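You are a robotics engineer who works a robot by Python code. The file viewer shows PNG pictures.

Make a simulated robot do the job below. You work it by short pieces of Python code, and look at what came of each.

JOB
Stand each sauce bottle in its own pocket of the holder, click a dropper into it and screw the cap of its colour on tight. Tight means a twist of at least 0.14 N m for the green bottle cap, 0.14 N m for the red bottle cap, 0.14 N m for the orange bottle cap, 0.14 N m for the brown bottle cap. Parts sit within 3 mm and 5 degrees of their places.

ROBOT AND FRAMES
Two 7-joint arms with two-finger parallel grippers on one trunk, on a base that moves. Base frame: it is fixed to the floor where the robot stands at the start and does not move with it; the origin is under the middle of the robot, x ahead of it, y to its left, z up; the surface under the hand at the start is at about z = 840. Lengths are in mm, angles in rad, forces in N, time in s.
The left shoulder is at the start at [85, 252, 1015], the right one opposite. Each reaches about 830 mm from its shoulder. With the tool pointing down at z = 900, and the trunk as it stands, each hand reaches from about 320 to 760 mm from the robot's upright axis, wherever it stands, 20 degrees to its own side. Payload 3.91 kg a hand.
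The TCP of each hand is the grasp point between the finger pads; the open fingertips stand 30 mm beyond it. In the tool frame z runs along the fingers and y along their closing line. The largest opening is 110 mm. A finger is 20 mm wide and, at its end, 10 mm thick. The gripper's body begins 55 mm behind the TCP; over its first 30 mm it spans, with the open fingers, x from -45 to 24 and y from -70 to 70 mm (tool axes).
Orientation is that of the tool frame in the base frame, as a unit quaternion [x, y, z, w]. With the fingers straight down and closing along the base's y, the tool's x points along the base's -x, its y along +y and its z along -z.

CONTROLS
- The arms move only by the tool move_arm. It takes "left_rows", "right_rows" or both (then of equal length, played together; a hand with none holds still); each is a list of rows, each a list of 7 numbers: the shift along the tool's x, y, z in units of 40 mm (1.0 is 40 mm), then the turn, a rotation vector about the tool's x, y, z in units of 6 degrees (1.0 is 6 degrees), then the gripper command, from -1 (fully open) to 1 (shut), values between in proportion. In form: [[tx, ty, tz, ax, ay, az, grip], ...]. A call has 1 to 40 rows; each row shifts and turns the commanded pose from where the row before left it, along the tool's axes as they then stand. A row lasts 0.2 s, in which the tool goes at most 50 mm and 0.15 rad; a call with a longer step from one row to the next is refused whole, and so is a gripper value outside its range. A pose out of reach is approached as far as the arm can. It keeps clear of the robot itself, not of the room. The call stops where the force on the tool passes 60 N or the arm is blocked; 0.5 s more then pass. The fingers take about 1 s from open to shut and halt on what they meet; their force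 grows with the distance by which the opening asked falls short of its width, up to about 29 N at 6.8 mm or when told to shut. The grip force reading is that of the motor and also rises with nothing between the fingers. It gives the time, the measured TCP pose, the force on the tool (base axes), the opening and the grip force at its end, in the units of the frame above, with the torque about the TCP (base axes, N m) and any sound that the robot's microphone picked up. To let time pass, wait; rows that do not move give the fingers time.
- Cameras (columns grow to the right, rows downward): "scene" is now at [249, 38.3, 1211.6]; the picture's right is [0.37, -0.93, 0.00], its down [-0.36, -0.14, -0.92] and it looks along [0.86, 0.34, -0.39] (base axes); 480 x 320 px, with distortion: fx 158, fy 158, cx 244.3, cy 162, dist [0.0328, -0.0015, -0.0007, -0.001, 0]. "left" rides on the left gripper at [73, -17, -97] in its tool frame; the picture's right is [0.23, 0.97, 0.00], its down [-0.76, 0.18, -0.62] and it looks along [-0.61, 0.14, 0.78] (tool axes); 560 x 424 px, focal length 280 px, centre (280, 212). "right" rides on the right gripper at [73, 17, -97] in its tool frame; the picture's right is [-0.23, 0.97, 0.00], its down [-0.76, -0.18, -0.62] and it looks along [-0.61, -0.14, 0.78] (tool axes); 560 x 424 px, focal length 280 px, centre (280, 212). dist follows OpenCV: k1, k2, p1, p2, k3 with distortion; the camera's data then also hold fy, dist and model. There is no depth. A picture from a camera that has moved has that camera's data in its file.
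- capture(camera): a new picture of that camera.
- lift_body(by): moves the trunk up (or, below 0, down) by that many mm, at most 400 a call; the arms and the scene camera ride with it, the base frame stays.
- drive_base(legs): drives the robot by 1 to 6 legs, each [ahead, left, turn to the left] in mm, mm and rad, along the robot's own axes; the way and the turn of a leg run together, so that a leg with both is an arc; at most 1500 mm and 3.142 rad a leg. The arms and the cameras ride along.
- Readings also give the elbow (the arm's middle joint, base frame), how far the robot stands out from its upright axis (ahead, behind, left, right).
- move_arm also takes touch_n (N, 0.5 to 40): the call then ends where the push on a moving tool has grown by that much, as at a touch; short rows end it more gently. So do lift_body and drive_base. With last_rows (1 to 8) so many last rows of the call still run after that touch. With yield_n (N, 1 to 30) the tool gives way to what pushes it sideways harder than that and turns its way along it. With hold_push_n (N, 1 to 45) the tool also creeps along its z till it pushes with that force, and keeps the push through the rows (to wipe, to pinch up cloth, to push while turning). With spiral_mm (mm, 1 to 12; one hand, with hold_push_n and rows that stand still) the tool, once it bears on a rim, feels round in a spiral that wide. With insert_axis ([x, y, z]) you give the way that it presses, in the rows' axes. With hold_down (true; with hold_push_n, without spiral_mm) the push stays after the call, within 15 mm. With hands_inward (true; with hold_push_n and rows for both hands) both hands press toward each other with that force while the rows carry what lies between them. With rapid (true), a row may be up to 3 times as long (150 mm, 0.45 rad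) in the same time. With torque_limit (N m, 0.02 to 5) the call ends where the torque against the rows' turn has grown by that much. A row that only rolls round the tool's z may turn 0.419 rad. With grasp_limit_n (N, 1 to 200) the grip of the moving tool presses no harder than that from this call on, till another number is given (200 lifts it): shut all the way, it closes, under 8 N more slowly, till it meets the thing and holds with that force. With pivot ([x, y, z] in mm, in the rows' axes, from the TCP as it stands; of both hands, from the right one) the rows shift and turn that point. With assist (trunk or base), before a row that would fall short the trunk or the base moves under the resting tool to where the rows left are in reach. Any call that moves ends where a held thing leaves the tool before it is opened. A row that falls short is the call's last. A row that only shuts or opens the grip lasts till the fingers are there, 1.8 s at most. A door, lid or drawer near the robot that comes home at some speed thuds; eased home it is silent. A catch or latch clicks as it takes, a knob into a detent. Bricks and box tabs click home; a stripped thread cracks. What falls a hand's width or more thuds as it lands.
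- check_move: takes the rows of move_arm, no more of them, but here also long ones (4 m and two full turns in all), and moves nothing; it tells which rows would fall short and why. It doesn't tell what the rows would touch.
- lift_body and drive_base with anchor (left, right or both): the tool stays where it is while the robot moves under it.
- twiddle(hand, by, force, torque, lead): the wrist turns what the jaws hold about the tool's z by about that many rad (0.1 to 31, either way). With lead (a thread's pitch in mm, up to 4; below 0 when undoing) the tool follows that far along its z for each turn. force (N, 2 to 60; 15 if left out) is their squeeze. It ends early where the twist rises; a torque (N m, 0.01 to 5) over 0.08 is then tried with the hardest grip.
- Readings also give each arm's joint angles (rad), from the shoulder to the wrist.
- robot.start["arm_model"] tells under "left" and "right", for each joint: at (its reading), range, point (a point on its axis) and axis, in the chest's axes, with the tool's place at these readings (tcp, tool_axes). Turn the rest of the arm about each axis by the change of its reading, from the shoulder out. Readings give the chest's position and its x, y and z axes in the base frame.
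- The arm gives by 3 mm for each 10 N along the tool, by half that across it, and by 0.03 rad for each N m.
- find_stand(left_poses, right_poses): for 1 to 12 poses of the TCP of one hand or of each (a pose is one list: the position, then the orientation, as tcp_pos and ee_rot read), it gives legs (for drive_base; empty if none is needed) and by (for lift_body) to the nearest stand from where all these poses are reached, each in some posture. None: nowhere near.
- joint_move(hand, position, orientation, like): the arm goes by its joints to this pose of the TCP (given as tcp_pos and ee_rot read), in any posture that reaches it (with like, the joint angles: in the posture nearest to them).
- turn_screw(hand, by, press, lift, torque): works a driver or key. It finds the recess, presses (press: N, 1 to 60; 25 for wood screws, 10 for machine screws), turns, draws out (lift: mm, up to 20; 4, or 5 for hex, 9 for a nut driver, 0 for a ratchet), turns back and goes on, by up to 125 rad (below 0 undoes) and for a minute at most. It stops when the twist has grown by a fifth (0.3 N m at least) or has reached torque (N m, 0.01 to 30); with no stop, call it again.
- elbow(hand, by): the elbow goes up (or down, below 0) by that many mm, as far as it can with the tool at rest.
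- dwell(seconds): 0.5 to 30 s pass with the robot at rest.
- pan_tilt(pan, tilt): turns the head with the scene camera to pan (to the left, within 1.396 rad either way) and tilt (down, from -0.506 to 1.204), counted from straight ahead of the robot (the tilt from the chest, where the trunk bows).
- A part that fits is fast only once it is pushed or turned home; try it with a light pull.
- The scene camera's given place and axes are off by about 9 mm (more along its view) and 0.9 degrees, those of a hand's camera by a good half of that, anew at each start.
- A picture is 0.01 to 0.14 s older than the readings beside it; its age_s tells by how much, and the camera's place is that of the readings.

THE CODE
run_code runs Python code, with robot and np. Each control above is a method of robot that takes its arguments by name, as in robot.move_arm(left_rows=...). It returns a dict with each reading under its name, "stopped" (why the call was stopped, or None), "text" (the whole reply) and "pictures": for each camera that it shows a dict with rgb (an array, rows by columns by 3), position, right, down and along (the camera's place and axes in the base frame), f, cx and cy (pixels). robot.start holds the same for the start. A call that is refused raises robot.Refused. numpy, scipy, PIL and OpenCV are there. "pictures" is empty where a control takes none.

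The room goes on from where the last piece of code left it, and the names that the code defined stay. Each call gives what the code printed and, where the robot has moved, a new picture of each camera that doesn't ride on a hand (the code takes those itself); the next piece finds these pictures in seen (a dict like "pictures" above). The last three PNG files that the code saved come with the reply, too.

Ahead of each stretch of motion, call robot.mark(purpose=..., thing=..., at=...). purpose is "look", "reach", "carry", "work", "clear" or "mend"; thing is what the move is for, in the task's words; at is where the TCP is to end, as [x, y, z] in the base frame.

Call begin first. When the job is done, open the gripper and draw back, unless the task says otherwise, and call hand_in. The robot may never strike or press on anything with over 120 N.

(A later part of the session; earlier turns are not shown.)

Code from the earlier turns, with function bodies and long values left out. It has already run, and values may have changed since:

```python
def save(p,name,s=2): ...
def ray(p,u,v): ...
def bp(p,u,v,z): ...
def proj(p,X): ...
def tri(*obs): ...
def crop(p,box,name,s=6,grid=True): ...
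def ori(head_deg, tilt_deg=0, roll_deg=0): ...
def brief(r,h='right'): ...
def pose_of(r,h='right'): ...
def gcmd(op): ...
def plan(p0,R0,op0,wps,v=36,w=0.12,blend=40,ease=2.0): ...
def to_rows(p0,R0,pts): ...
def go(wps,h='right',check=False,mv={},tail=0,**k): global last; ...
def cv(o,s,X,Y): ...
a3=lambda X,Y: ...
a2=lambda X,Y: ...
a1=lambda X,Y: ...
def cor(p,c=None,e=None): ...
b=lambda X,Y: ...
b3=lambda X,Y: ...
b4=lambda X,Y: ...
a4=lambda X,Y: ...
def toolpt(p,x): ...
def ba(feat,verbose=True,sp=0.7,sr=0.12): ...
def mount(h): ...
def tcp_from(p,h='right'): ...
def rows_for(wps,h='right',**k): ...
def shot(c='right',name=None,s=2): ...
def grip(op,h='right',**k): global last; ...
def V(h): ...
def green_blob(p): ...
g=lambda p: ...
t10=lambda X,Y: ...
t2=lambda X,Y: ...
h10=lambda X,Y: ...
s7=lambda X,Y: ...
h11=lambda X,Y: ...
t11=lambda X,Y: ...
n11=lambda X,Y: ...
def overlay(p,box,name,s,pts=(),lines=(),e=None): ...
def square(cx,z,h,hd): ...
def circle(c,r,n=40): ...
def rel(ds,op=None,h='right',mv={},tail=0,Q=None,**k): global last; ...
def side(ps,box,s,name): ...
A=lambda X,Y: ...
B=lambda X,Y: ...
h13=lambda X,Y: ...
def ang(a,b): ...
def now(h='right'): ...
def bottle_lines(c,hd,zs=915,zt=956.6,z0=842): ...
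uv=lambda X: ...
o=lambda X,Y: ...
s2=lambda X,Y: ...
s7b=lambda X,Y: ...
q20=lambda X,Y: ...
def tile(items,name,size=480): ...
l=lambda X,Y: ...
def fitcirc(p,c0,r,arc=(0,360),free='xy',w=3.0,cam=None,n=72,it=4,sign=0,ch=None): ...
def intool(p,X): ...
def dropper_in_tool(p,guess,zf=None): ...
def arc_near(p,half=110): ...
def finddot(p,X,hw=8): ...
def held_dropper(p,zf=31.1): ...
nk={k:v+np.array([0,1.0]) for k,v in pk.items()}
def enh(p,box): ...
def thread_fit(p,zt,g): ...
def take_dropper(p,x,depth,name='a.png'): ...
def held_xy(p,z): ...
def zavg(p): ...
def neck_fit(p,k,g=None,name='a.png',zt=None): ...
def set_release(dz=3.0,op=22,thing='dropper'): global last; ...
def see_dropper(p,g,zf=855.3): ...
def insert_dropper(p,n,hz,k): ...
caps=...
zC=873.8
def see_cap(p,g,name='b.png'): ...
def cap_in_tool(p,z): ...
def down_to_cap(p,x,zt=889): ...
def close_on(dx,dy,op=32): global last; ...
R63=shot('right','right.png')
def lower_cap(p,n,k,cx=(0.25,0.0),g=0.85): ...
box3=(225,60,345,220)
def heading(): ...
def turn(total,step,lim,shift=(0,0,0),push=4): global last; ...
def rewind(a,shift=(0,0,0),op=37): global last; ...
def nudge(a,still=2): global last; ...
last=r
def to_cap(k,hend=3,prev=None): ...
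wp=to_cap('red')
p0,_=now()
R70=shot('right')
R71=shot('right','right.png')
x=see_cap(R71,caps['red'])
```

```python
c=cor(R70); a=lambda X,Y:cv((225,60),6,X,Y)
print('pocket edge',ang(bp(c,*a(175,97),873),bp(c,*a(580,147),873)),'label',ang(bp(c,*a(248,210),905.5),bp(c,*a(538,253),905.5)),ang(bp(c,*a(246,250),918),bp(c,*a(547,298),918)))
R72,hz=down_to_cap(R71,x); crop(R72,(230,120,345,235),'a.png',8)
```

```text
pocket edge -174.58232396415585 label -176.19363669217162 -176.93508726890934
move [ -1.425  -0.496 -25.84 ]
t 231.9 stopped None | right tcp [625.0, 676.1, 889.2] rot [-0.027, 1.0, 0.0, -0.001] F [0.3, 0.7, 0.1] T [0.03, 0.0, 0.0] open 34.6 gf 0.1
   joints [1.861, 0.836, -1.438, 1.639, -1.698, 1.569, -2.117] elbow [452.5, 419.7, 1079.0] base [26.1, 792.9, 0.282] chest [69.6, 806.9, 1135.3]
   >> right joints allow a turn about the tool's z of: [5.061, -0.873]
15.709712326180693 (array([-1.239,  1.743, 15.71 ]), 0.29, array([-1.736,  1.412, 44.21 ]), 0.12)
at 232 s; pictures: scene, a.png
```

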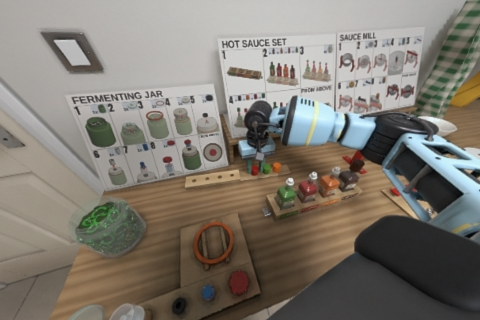

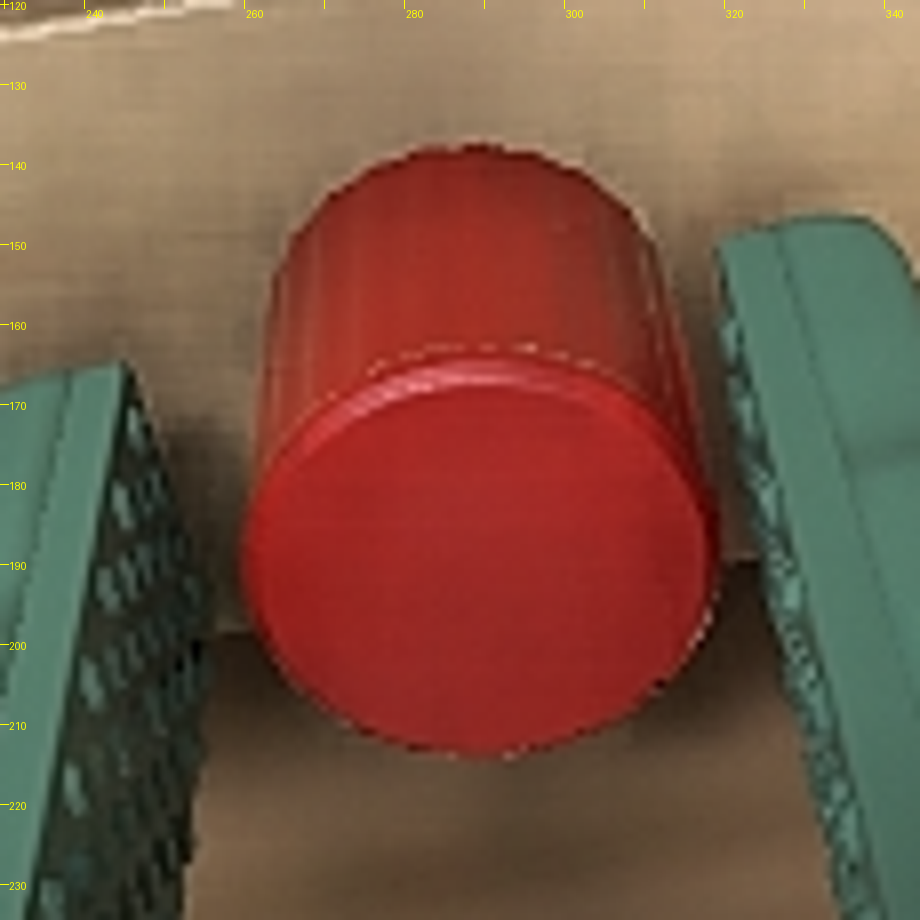

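```python
close_on(-1.4,1.5,33)
R73=shot('right'); hz=(hz+zavg(R73)-(zC-0.8))/2; f=cap_in_tool(R73,hz); print(hz,f)
def carry_cap(k,hs,h0=3):
    T=nk[k]; p0,_=now()
    wp=[([p0[0],p0[1],935],ori(h0),0),([*(0.65*p0[:2]+0.35*T),1040],ori(h0+(hs-h0)*0.4),0),([*T,1056],ori(hs),0),([*T,1036],ori(hs),0)]
    go(wp,check=True)
    robot.mark(purpose='carry',thing=k+' bottle cap',at=[*map(float,T),1000])
    go(wp,v=28,ease=3,tail=2,blend=30)
    p=shot('right','right.png'); print(p['tp'],T); return p,neck_fit(p,k)
if abs(f[2][0])<1.2 and last['right_opening']>25:
    R74,n=carry_cap('red',40)
```

```text
t 232.9 stopped None | right tcp [626.8, 675.9, 888.7] rot [-0.027, 1.0, 0.0, -0.001] F [-0.6, -0.1, -0.7] T [-0.03, -0.02, -0.04] open 27.1 gf 29.0
   joints [1.862, 0.831, -1.438, 1.632, -1.698, 1.569, -2.119] elbow [456.8, 421.2, 1083.2] base [26.1, 792.9, 0.282] chest [69.6, 806.9, 1135.3]
   >> right joints allow a turn about the tool's z of: [5.061, -0.873]
15.7109197142874 (array([-0.248,  0.264, 15.711]), 0.23, array([-0.563, -0.072, 44.211]), 0.14)
11 rows: every row is in reach
t 236.4 stopped None | right tcp [476.2, 553.6, 1037.3] rot [-0.342, 0.94, 0.0, 0.0] F [0.2, -0.1, -0.2] T [-0.02, -0.01, 0.03] open 27.1 gf 28.9
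   joints [2.059, 1.358, -1.213, 2.239, -1.342, 1.852, -2.641] elbow [341.9, 290.4, 1135.1] base [26.1, 792.9, 0.282] chest [70.8, 806.6, 1134.9]
   >> right joints allow a turn about the tool's z of: [5.585, -0.349]
[ 475.127  552.441 1037.029] [478.3 553.3]
neck [481.938 554.871 955.365] 0.08801312175709519 tool [-6.889 -2.4   81.659]
at 236 s; pictures: scene, right.png, a.png
```

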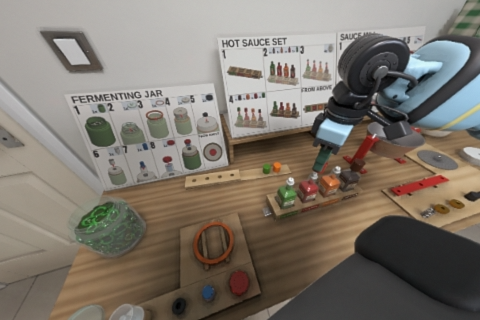

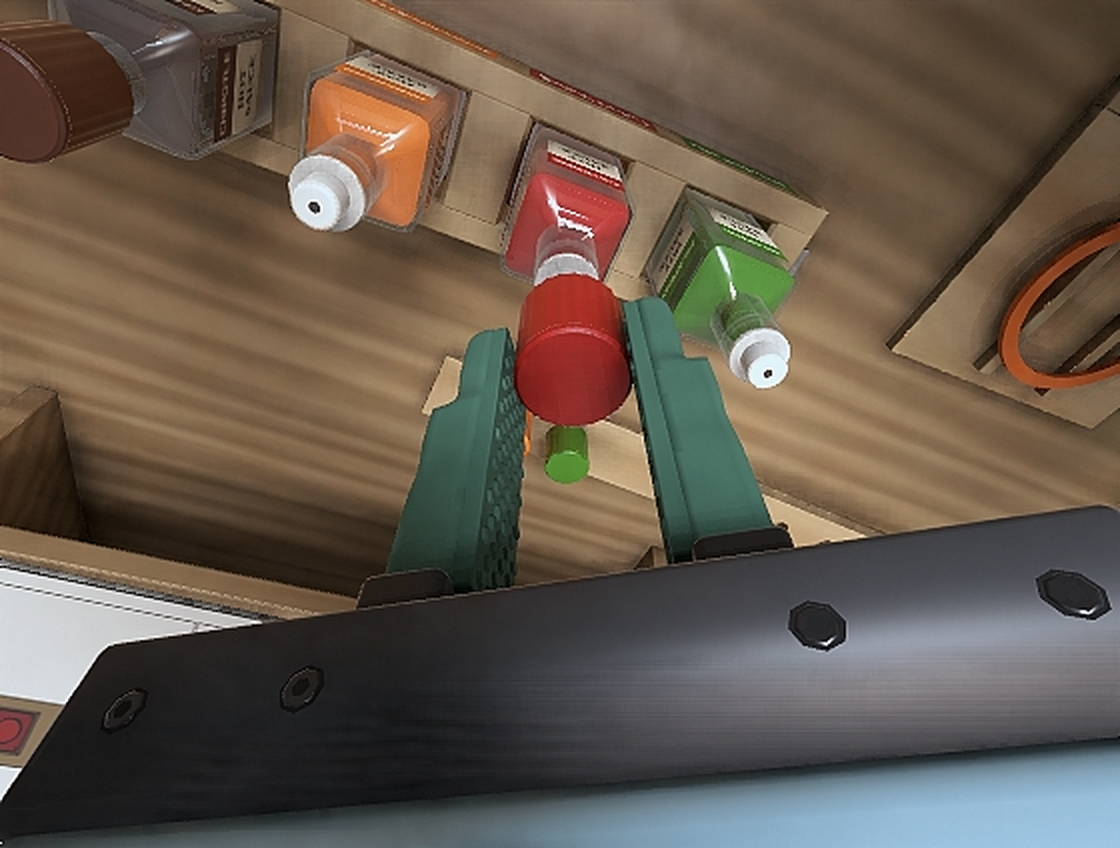

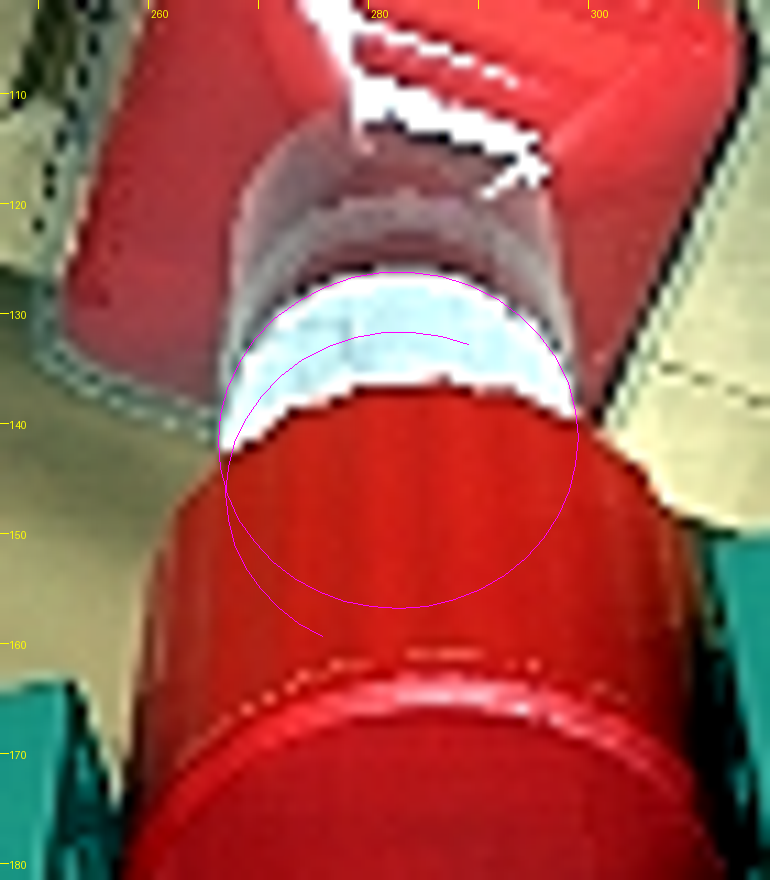

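```python
def flange_fit(p,g,zt,zf=965.3):
    dz=p['tp'][2]-zt; best=None
    for ox in (-2,0,2):
        for oy in (-2,0,2):
            x,res=fitcirc(p,[g[0]+ox,g[1]+oy,zf+dz],10.5,arc=arc_near(p,65),free='xy',w=2,sign=-1)
            u=proj(cor(p),[x[:3]+p['tR'].apply([8.5,0,0])])[0]; br=p['rgb'][int(round(u[1])),int(round(u[0]))].min()
            if br>140 and (best is None or res<best[1]): best=(x,res)
    return best[0][:3],best[1]
print(flange_fit(R63,[495,408],1033.7))
n,res=flange_fit(R74,[478,553],zavg(R74)); print(n,res,intool(R74,n))
x,res=fitcirc(R74,[*n[:2],955.4],10.9,arc=arc_near(R74,80),free='xy',w=1.5,sign=-1); print(x,res)
```

```text
(array([495.593, 408.076, 965.622]), 0.09752793911791685)
[478.024 553.028 965.165] 0.18775561917405353 [-2.69  -1.319 71.863]
[477.754 552.922 955.4    10.9  ] 0.22264142848361282
at 236 s; pictures: none, as the robot has not moved
```

```python
R75=lower_cap(R74,np.array([477.9,553.0,955]),'red',cx=(-0.4,0),g=0.7); side([R74,R75],box3,6,'a.png')
```

```text
shift [1.732 0.266 0.   ]
t 239.2 stopped stopped in row 12 (right hand): the force on the tool changed by as much as was asked; the commanded pose now lies on the row's line, as far along as the tool got | right tcp [478.9, 555.1, 1000.2] rot [-0.342, 0.94, -0.001, 0.0] F [0.1, 0.0, 0.3] T [-0.04, -0.03, 0.02] open 27.1 gf 28.6
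   joints [1.977, 1.379, -1.272, 2.264, -1.438, 1.754, -2.656] elbow [336.3, 286.4, 1131.3] base [26.1, 792.9, 0.282] chest [70.2, 805.4, 1137.2]
   >> right joints allow a turn about the tool's z of: [5.585, -0.349]
   >> stopped in row 12 (right hand): the force on the tool changed by as much as was asked; the commanded pose now lies on the row's line, as far along as the tool got
at touch 1000.3937314746122 [ 478.868  554.427 1000.587]
at 239 s; pictures: scene, a.png
```

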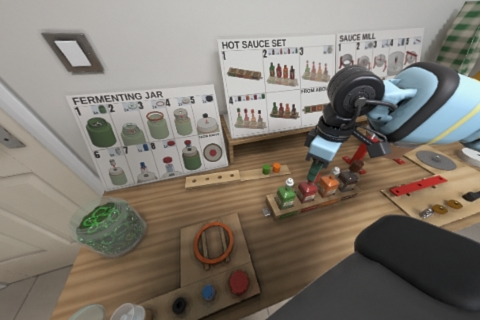

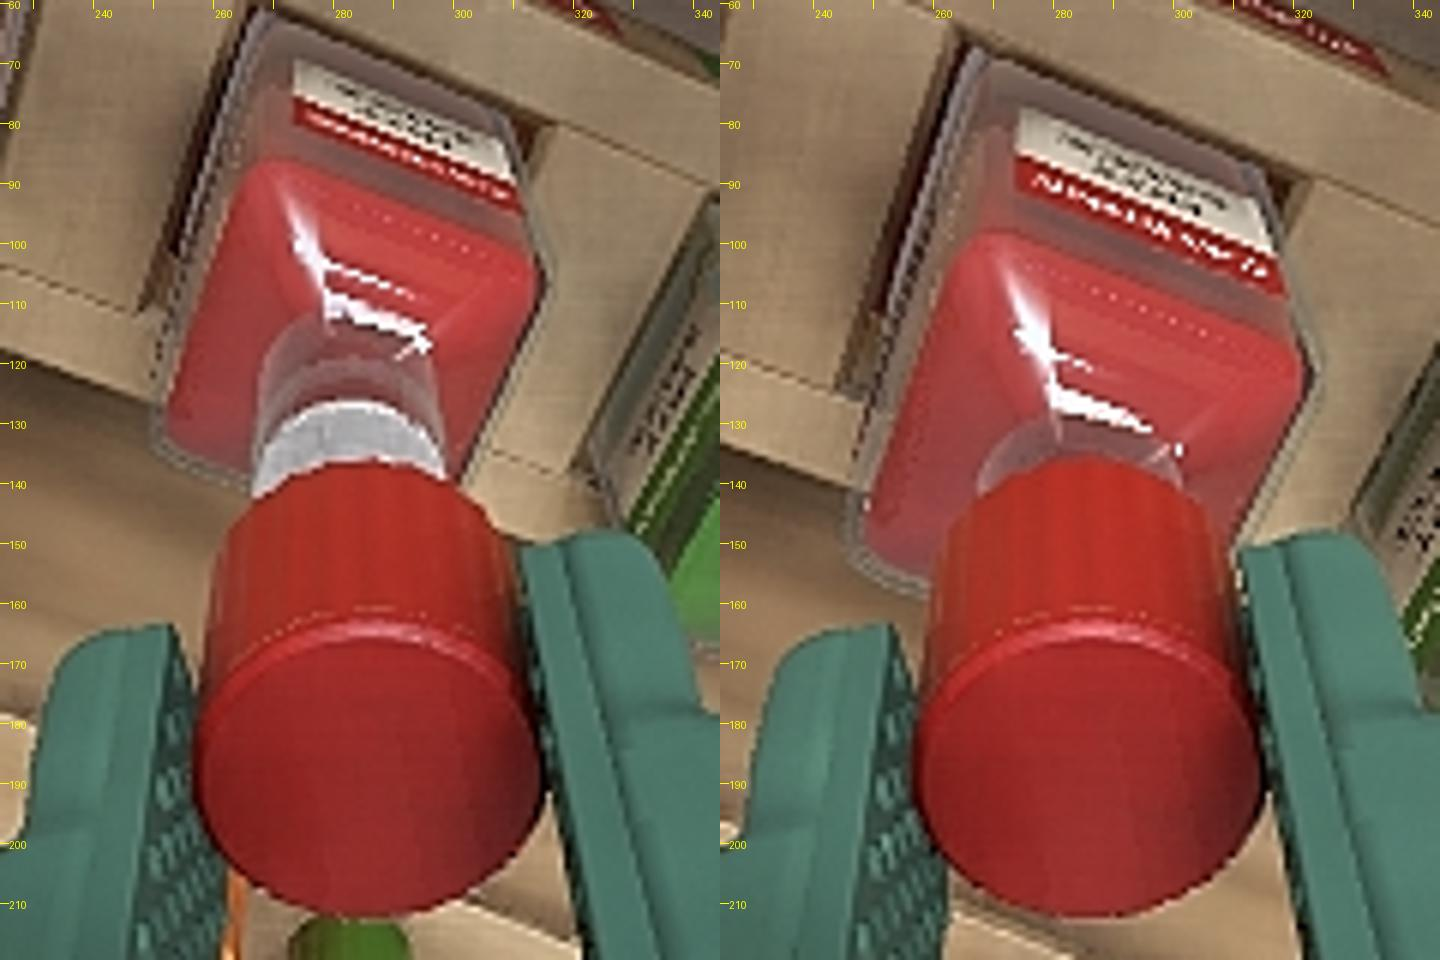

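```python
print(last['text'])
p=shot('right','r_now.png')
```

```text
time_s: 239.2
left_tcp_pos: [297.5, 1343.7, 1245.6]
left_ee_rot: [-0.142, 0.99, 0.0, -0.001]
left_contact_force: [0.0, -0.2, -0.4]
left_torque: [0.01, -0.03, 0.02]
left_opening: 110.0
left_finger_force: 0.1
left_joint angles: [0.3, 2.234, 0.513, 1.506, 2.231, -1.84, 0.264]
left_elbow: [5.0, 1315.9, 1337.9]
right_tcp_pos: [478.9, 555.1, 1000.2]
right_ee_rot: [-0.342, 0.94, -0.001, 0.0]
right_contact_force: [0.1, 0.0, 0.3]
right_torque: [-0.04, -0.03, 0.02]
right_opening: 27.1
right_finger_force: 28.6
right_joint angles: [1.977, 1.379, -1.272, 2.264, -1.438, 1.754, -2.656]
right_elbow: [336.3, 286.4, 1131.3]
right joints allow a turn about the tool's z of: [5.585, -0.349]
trunk travel left (down, up): [-392.0, 122.0]
robot x, y, heading: [26.1, 792.9, 0.282]
stands out: [463.0, 294.0, 581.0, 643.0]
chest position: [70.2, 805.4, 1137.2]
chest axes: [[0.8512, 0.2489, -0.4621], [-0.2806, 0.9598, 0.0], [0.4435, 0.1297, 0.8868]]
head pan, tilt: [-0.501, 0.75]
stopped in row 12 (right hand): the force on the tool changed by as much as was asked; the commanded pose now lies on the row's line, as far along as the tool got
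at 239 s; pictures: r_now.png
```

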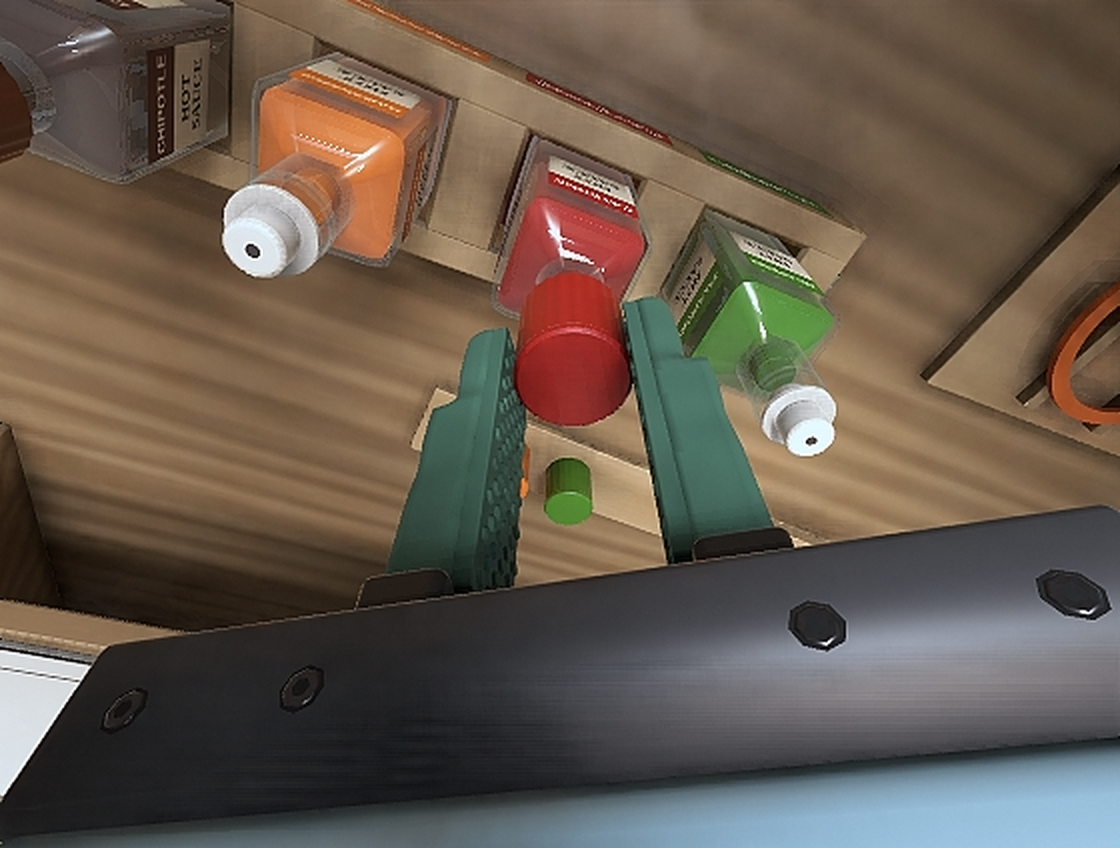

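```python
robot.mark(purpose='work',thing='red bottle cap',at=[478,553.5,997])
r=turn(5.44,0.34,0.1,shift=(-0.7,-1.2,0))
p=shot('right','r_now.png'); print(zavg(p),p['tp'])
```

```text
t 243.6 stopped None | right tcp [478.4, 553.2, 997.0] rot [-0.696, 0.718, -0.001, 0.0] F [-0.3, -0.6, 3.4] T [-0.02, 0.03, 0.03] open 27.1 gf 28.5
   joints [1.801, 1.37, -1.091, 2.271, -1.457, 1.784, 2.787] elbow [341.1, 286.7, 1119.7] base [26.1, 792.9, 0.282] chest [70.3, 805.4, 1137.3]
   >> right joints allow a turn about the tool's z of: [0.175, -5.76]
turned 5.443 heading 88.2026471579664
997.1112106744954 [478.139 553.758 997.222]
at 244 s; pictures: scene, r_now.png
```

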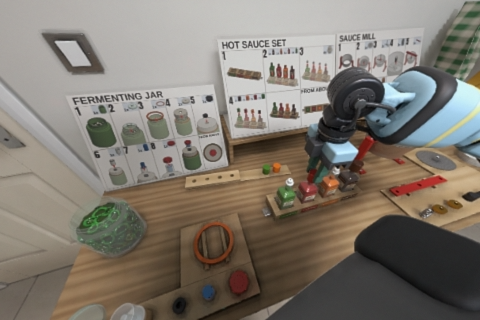

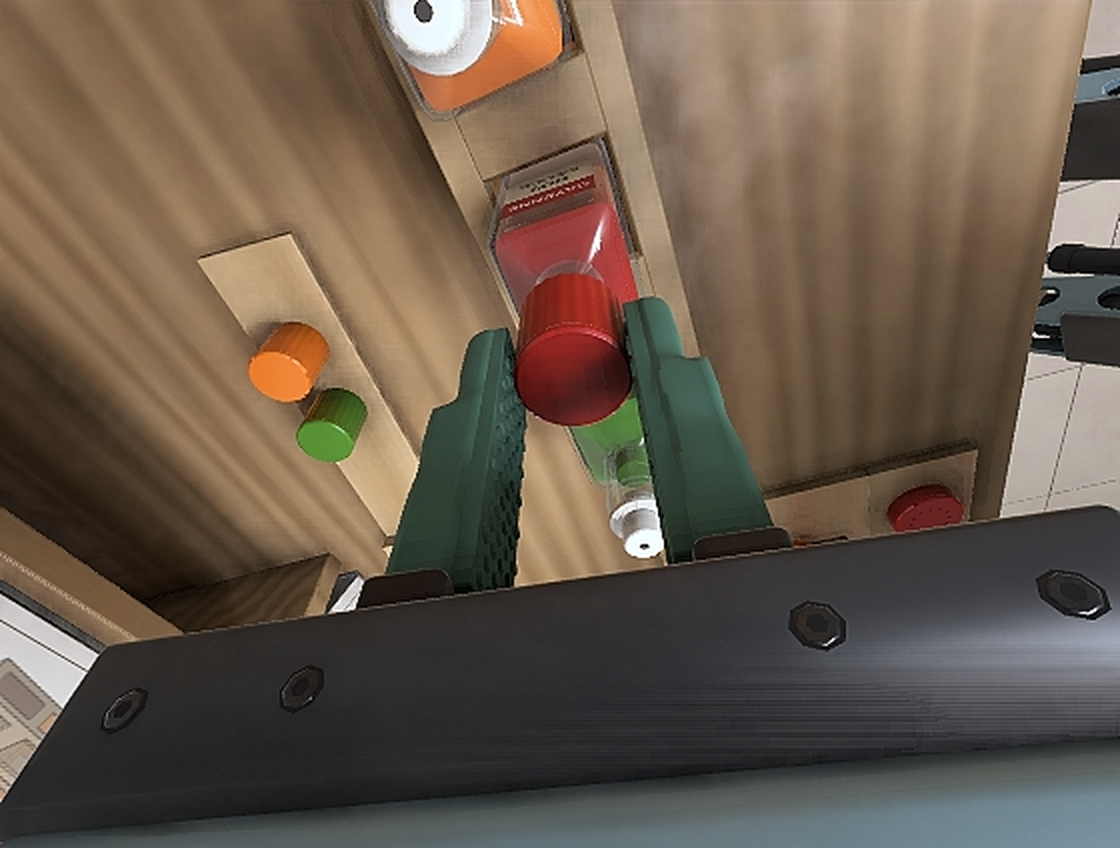

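```python
rewind(5.6)
p=shot('right','r_now.png'); print(zavg(p),p['tp'],cap_in_tool(p,16))
```

```text
t 247.6 stopped None | right tcp [477.9, 555.2, 994.7] rot [-0.415, 0.91, 0.0, 0.001] F [-0.5, -0.5, 0.0] T [-0.04, -0.02, 0.01] open 36.8 gf 0.1
   joints [1.717, 1.358, -0.998, 2.269, -1.468, 1.801, -2.812] elbow [338.7, 288.2, 1112.6] base [26.1, 792.9, 0.282] chest [70.4, 805.4, 1136.7]
   >> right joints allow a turn about the tool's z of: [5.76, -0.175]
995.6289525054913 [477.112 554.445 996.558] (array([-0.935, -0.626, 16.   ]), 0.11, array([-0.511, -0.591, 44.5  ]), 0.19)
at 248 s; pictures: scene, r_now.png
```

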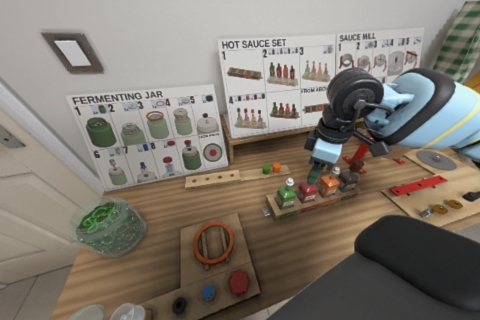

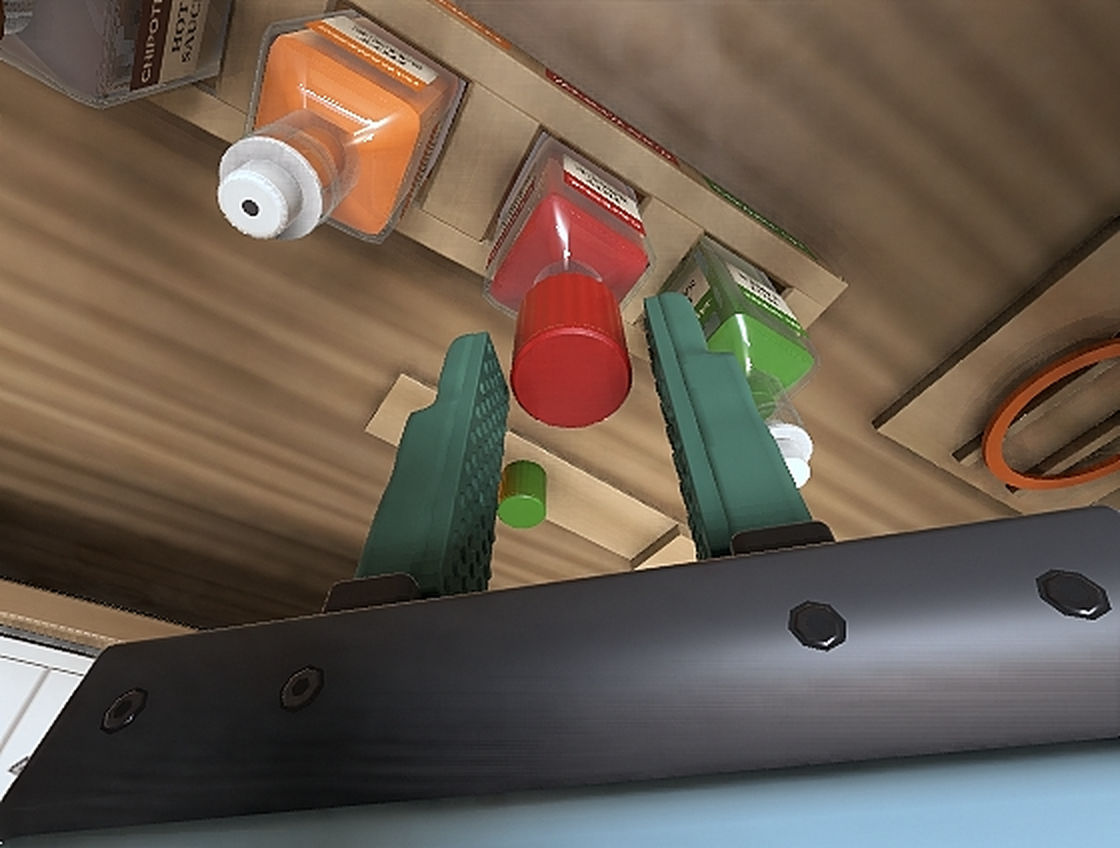

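```python
print(cap_in_tool(p,14.8))
close_on(0,-0.5,37)
r=turn(5.6,0.35,0.1)
p=shot('right','r_now.png'); print(zavg(p),p['tp'])
```

```text
(array([ 0.073, -0.471, 14.8  ]), 0.1, array([-0.006, -0.487, 43.3  ]), 0.19)
t 248.6 stopped None | right tcp [477.6, 553.9, 995.0] rot [-0.415, 0.91, 0.0, 0.001] F [0.1, -0.6, -0.8] T [-0.01, -0.03, 0.03] open 26.9 gf 29.0
   joints [1.714, 1.36, -1.0, 2.269, -1.47, 1.799, -2.813] elbow [338.7, 288.4, 1114.8] base [26.1, 792.9, 0.282] chest [70.5, 805.4, 1136.7]
   >> right joints allow a turn about the tool's z of: [5.76, -0.175]
t 252.8 stopped None | right tcp [478.3, 554.1, 992.8] rot [-0.695, 0.719, 0.0, -0.001] F [-0.7, -0.4, 4.5] T [-0.04, 0.0, 0.01] open 26.9 gf 28.9
   joints [1.595, 1.34, -0.876, 2.271, -1.489, 1.829, 2.796] elbow [341.6, 288.8, 1099.6] base [26.1, 792.9, 0.282] chest [70.2, 805.5, 1136.7]
   >> right joints allow a turn about the tool's z of: [0.175, -5.76]
turned 5.609 heading 87.99107870451725
992.4140346677185 [478.76  553.617 992.028]
at 253 s; pictures: scene, r_now.png
```

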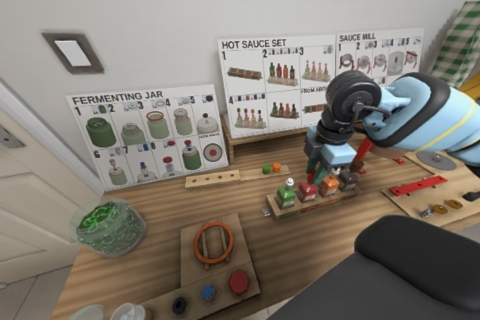

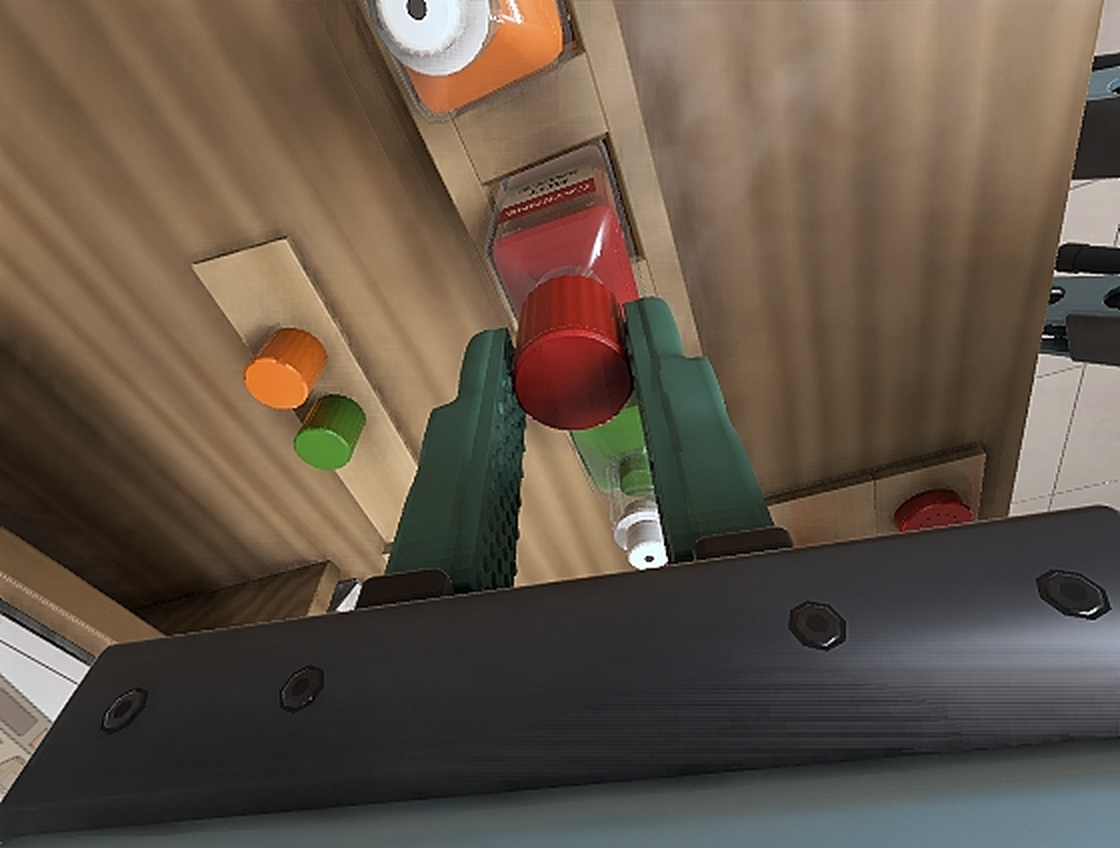

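```python
rewind(2.4)
p=shot('right','r_now.png'); print(zavg(p),p['tp'],cap_in_tool(p,14.8),cap_in_tool(p,13.6))
```

```text
t 255.0 stopped None | right tcp [478.7, 553.8, 990.0] rot [0.921, 0.389, 0.0, 0.001] F [0.2, 0.3, -0.3] T [-0.02, -0.01, 0.0] open 37.0 gf 0.0
   joints [1.552, 1.339, -0.833, 2.274, -1.497, 1.833, 0.389] elbow [339.8, 291.3, 1100.3] base [26.1, 792.9, 0.282] chest [70.5, 806.4, 1137.3]
   >> right joints allow a turn about the tool's z of: [2.618, -3.316]
990.024285535594 [477.43  553.644 990.049] (array([-3.805,  0.012, 14.8  ]), 0.34, array([-2.932,  0.031, 43.3  ]), 0.2) (array([-2.796,  0.276, 13.6  ]), 0.35, array([-2.402,  0.15 , 42.1  ]), 0.19)
at 255 s; pictures: scene, r_now.png
```

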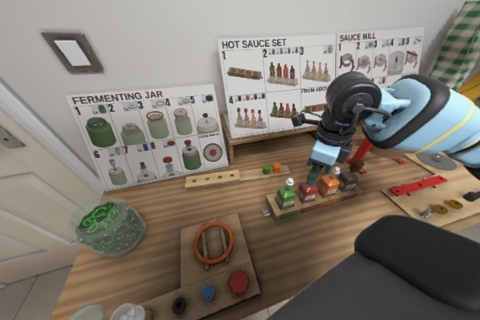

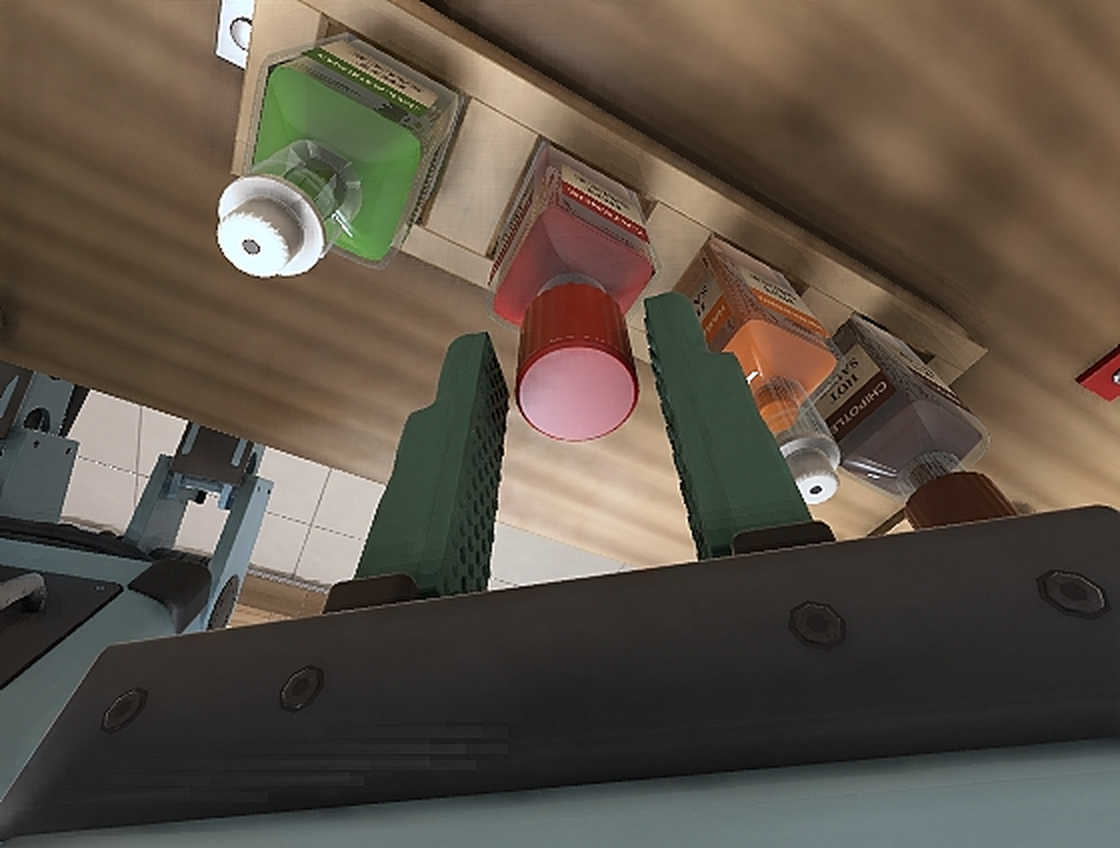

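```python
print(cap_in_tool(p,12.6))
close_on(-1.8,0.4,37)
r=turn(2.2,0.1,0.12)
p=shot('right','r_now.png'); print(zavg(p),p['tp'])
```

```text
(array([-2.21 ,  0.686, 12.6  ]), 0.4, array([-1.965,  0.254, 41.1  ]), 0.2)
t 256.0 stopped None | right tcp [476.4, 553.2, 990.2] rot [0.921, 0.39, 0.0, 0.001] F [0.1, 0.9, 0.9] T [0.01, 0.01, 0.01] open 26.7 gf 28.8
   joints [1.552, 1.344, -0.831, 2.279, -1.494, 1.833, 0.387] elbow [338.3, 287.3, 1100.7] base [26.1, 792.9, 0.282] chest [70.5, 806.3, 1137.3]
   >> right joints allow a turn about the tool's z of: [2.618, -3.316]
t 259.4 stopped stopped in row 14 (right hand): the torque grew by the amount asked; the commanded pose is now the measured one | right tcp [476.3, 553.5, 988.3] rot [0.971, -0.24, 0.001, -0.001] F [-0.1, 0.6, 1.1] T [0.05, -0.01, 0.0] open 26.6 gf 28.9
   joints [1.529, 1.337, -0.806, 2.278, -1.496, 1.836, 1.674] elbow [340.4, 289.5, 1094.2] base [26.1, 792.9, 0.282] chest [70.5, 806.3, 1137.3]
   >> right joints allow a turn about the tool's z of: [1.222, -4.538]
   >> stopped in row 14 (right hand): the torque grew by the amount asked; the commanded pose is now the measured one
turned 1.287 heading 152.22138981915242
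988.4861585544948 [476.984 553.996 988.672]
at 259 s; pictures: scene, r_now.png
```

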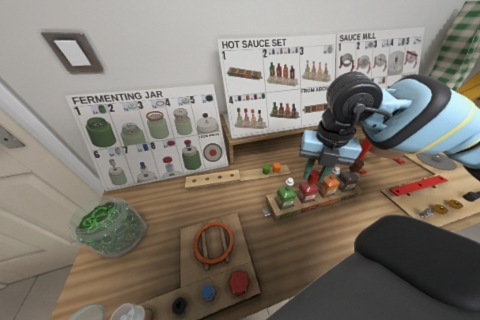

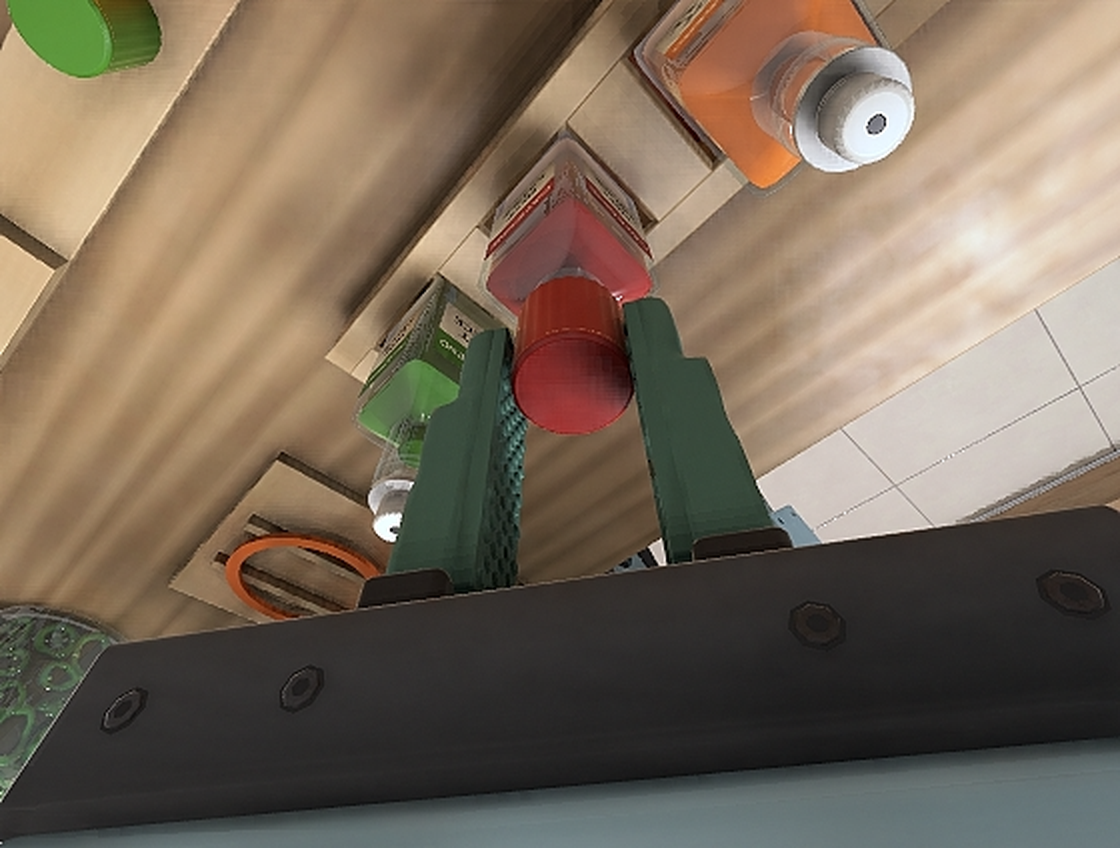

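```python
def tighten(first=0.1,goal=0.2,nmax=7):
    T=nudge(first,3); i=0
    while T<goal and i<nmax:
        T=nudge(0.05 if T<0.13 else 0.035,3); i+=1
    return T
T=tighten(); print(T)
p=shot('right','r_now.png')
```

```text
0.1 j7 1.765 T [0.04, -0.01, 0.17] F [-0.5, -0.1, 0.0] []
0.035 j7 1.796 T [-0.01, -0.01, 0.2] F [-0.9, -0.4, 0.4] []
0.2
at 261 s; pictures: scene, r_now.png
```

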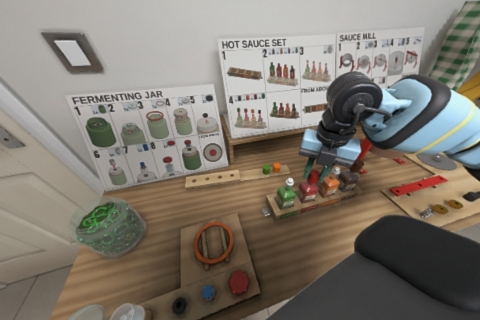

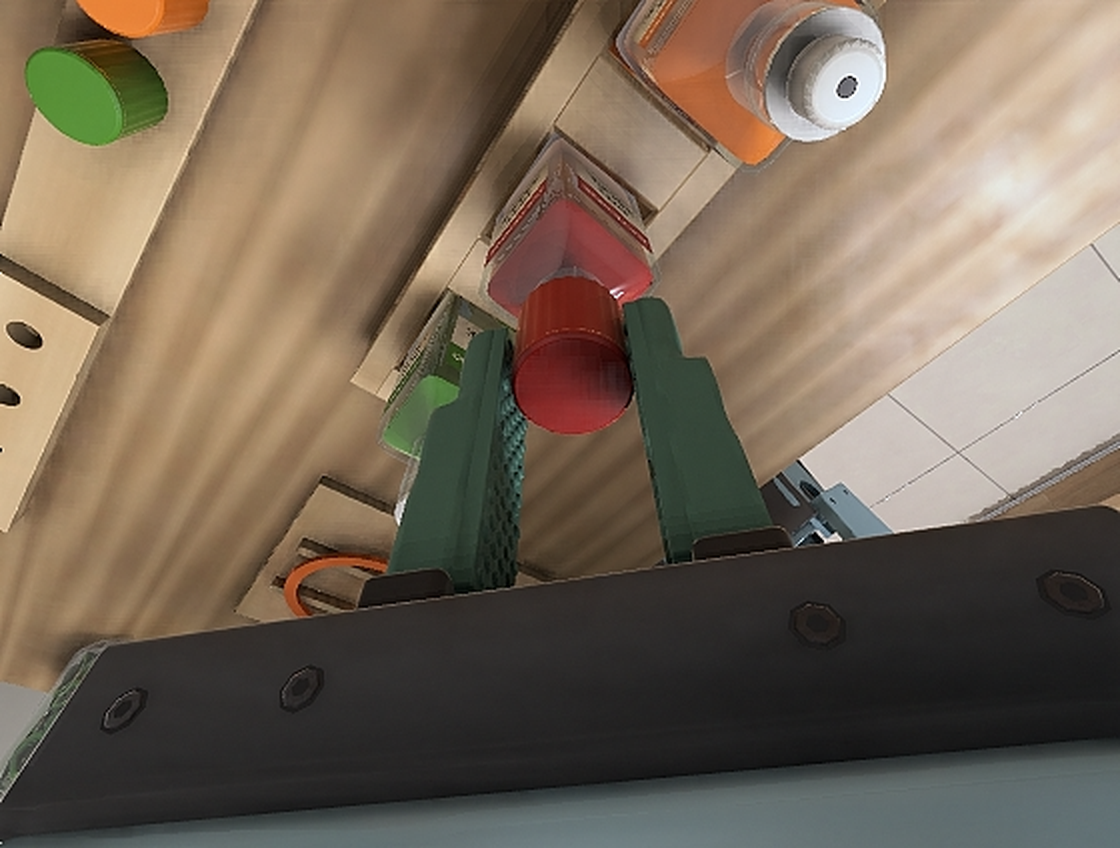

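```python
T=nudge(0.03,3)
wp=to_cap('orange',hend=-84)
for w in wp: print(np.round(w[0],1),w[2])
go(wp,check=True,v=32,w=0.145,blend=22,ease=1.5,tail=2)
```

```text
0.03 j7 1.826 T [0.02, -0.05, 0.22] F [0.1, 0.1, 0.3] []
from heading -216.44077461830406
[ 476.9  553.6 1042. ] 37
[ 508.1  560.4 1039.7] 36
[ 539.2  567.1 1037.3] 35
[ 570.3  573.8 1035. ] 34
[625.3 588.8 975. ] 34
[625.3 588.8 914. ] 34
25 rows: every row is in reach
at 262 s; pictures: scene
```

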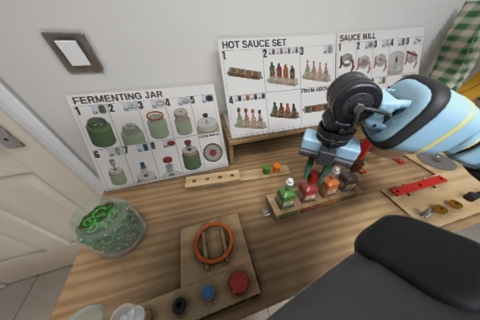

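```python
robot.mark(purpose='clear',thing='red bottle cap',at=[477,553.6,1042])
grip(37)
wp=to_cap('orange',hend=-84)
robot.mark(purpose='reach',thing='orange bottle cap',at=[625.3,588.8,889])
go(wp,v=32,w=0.145,blend=22,ease=1.5,tail=2)
p=shot('right','r_now.png'); print(p['tp'],zavg(p))
x=see_cap(p,caps['orange'])
s=shot('scene','s_now.png')
```

```text
t 262.6 stopped None | right tcp [476.6, 553.4, 988.2] rot [0.949, -0.316, 0.0, -0.001] F [-0.2, 0.4, 0.5] T [-0.01, -0.03, 0.01] open 36.8 gf 0.0
   joints [1.525, 1.337, -0.805, 2.278, -1.497, 1.836, 1.833] elbow [340.4, 289.5, 1094.2] base [26.1, 792.9, 0.282] chest [70.5, 806.4, 1137.3]
   >> right joints allow a turn about the tool's z of: [1.047, -4.712]
from heading -216.94759182924065
t 267.7 stopped None | right tcp [625.0, 589.9, 917.0] rot [0.668, 0.745, -0.003, 0.001] F [0.3, 0.3, 0.3] T [0.03, -0.02, 0.03] open 34.8 gf 0.1
   joints [1.794, 1.03, -1.285, 1.696, -1.695, 1.655, -0.75] elbow [418.7, 364.6, 1086.6] base [26.1, 792.9, 0.282] chest [70.4, 806.4, 1137.5]
   >> right joints allow a turn about the tool's z of: [3.665, -2.269]
[626.31  591.257 917.82 ] 917.4097754173312
cap [625.652 590.024 873.41   14.137] 0.17379175592725793 tool [-1.096 -0.729 44.412]
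at 268 s; pictures: scene, r_now.png, b.png, s_now.png
```

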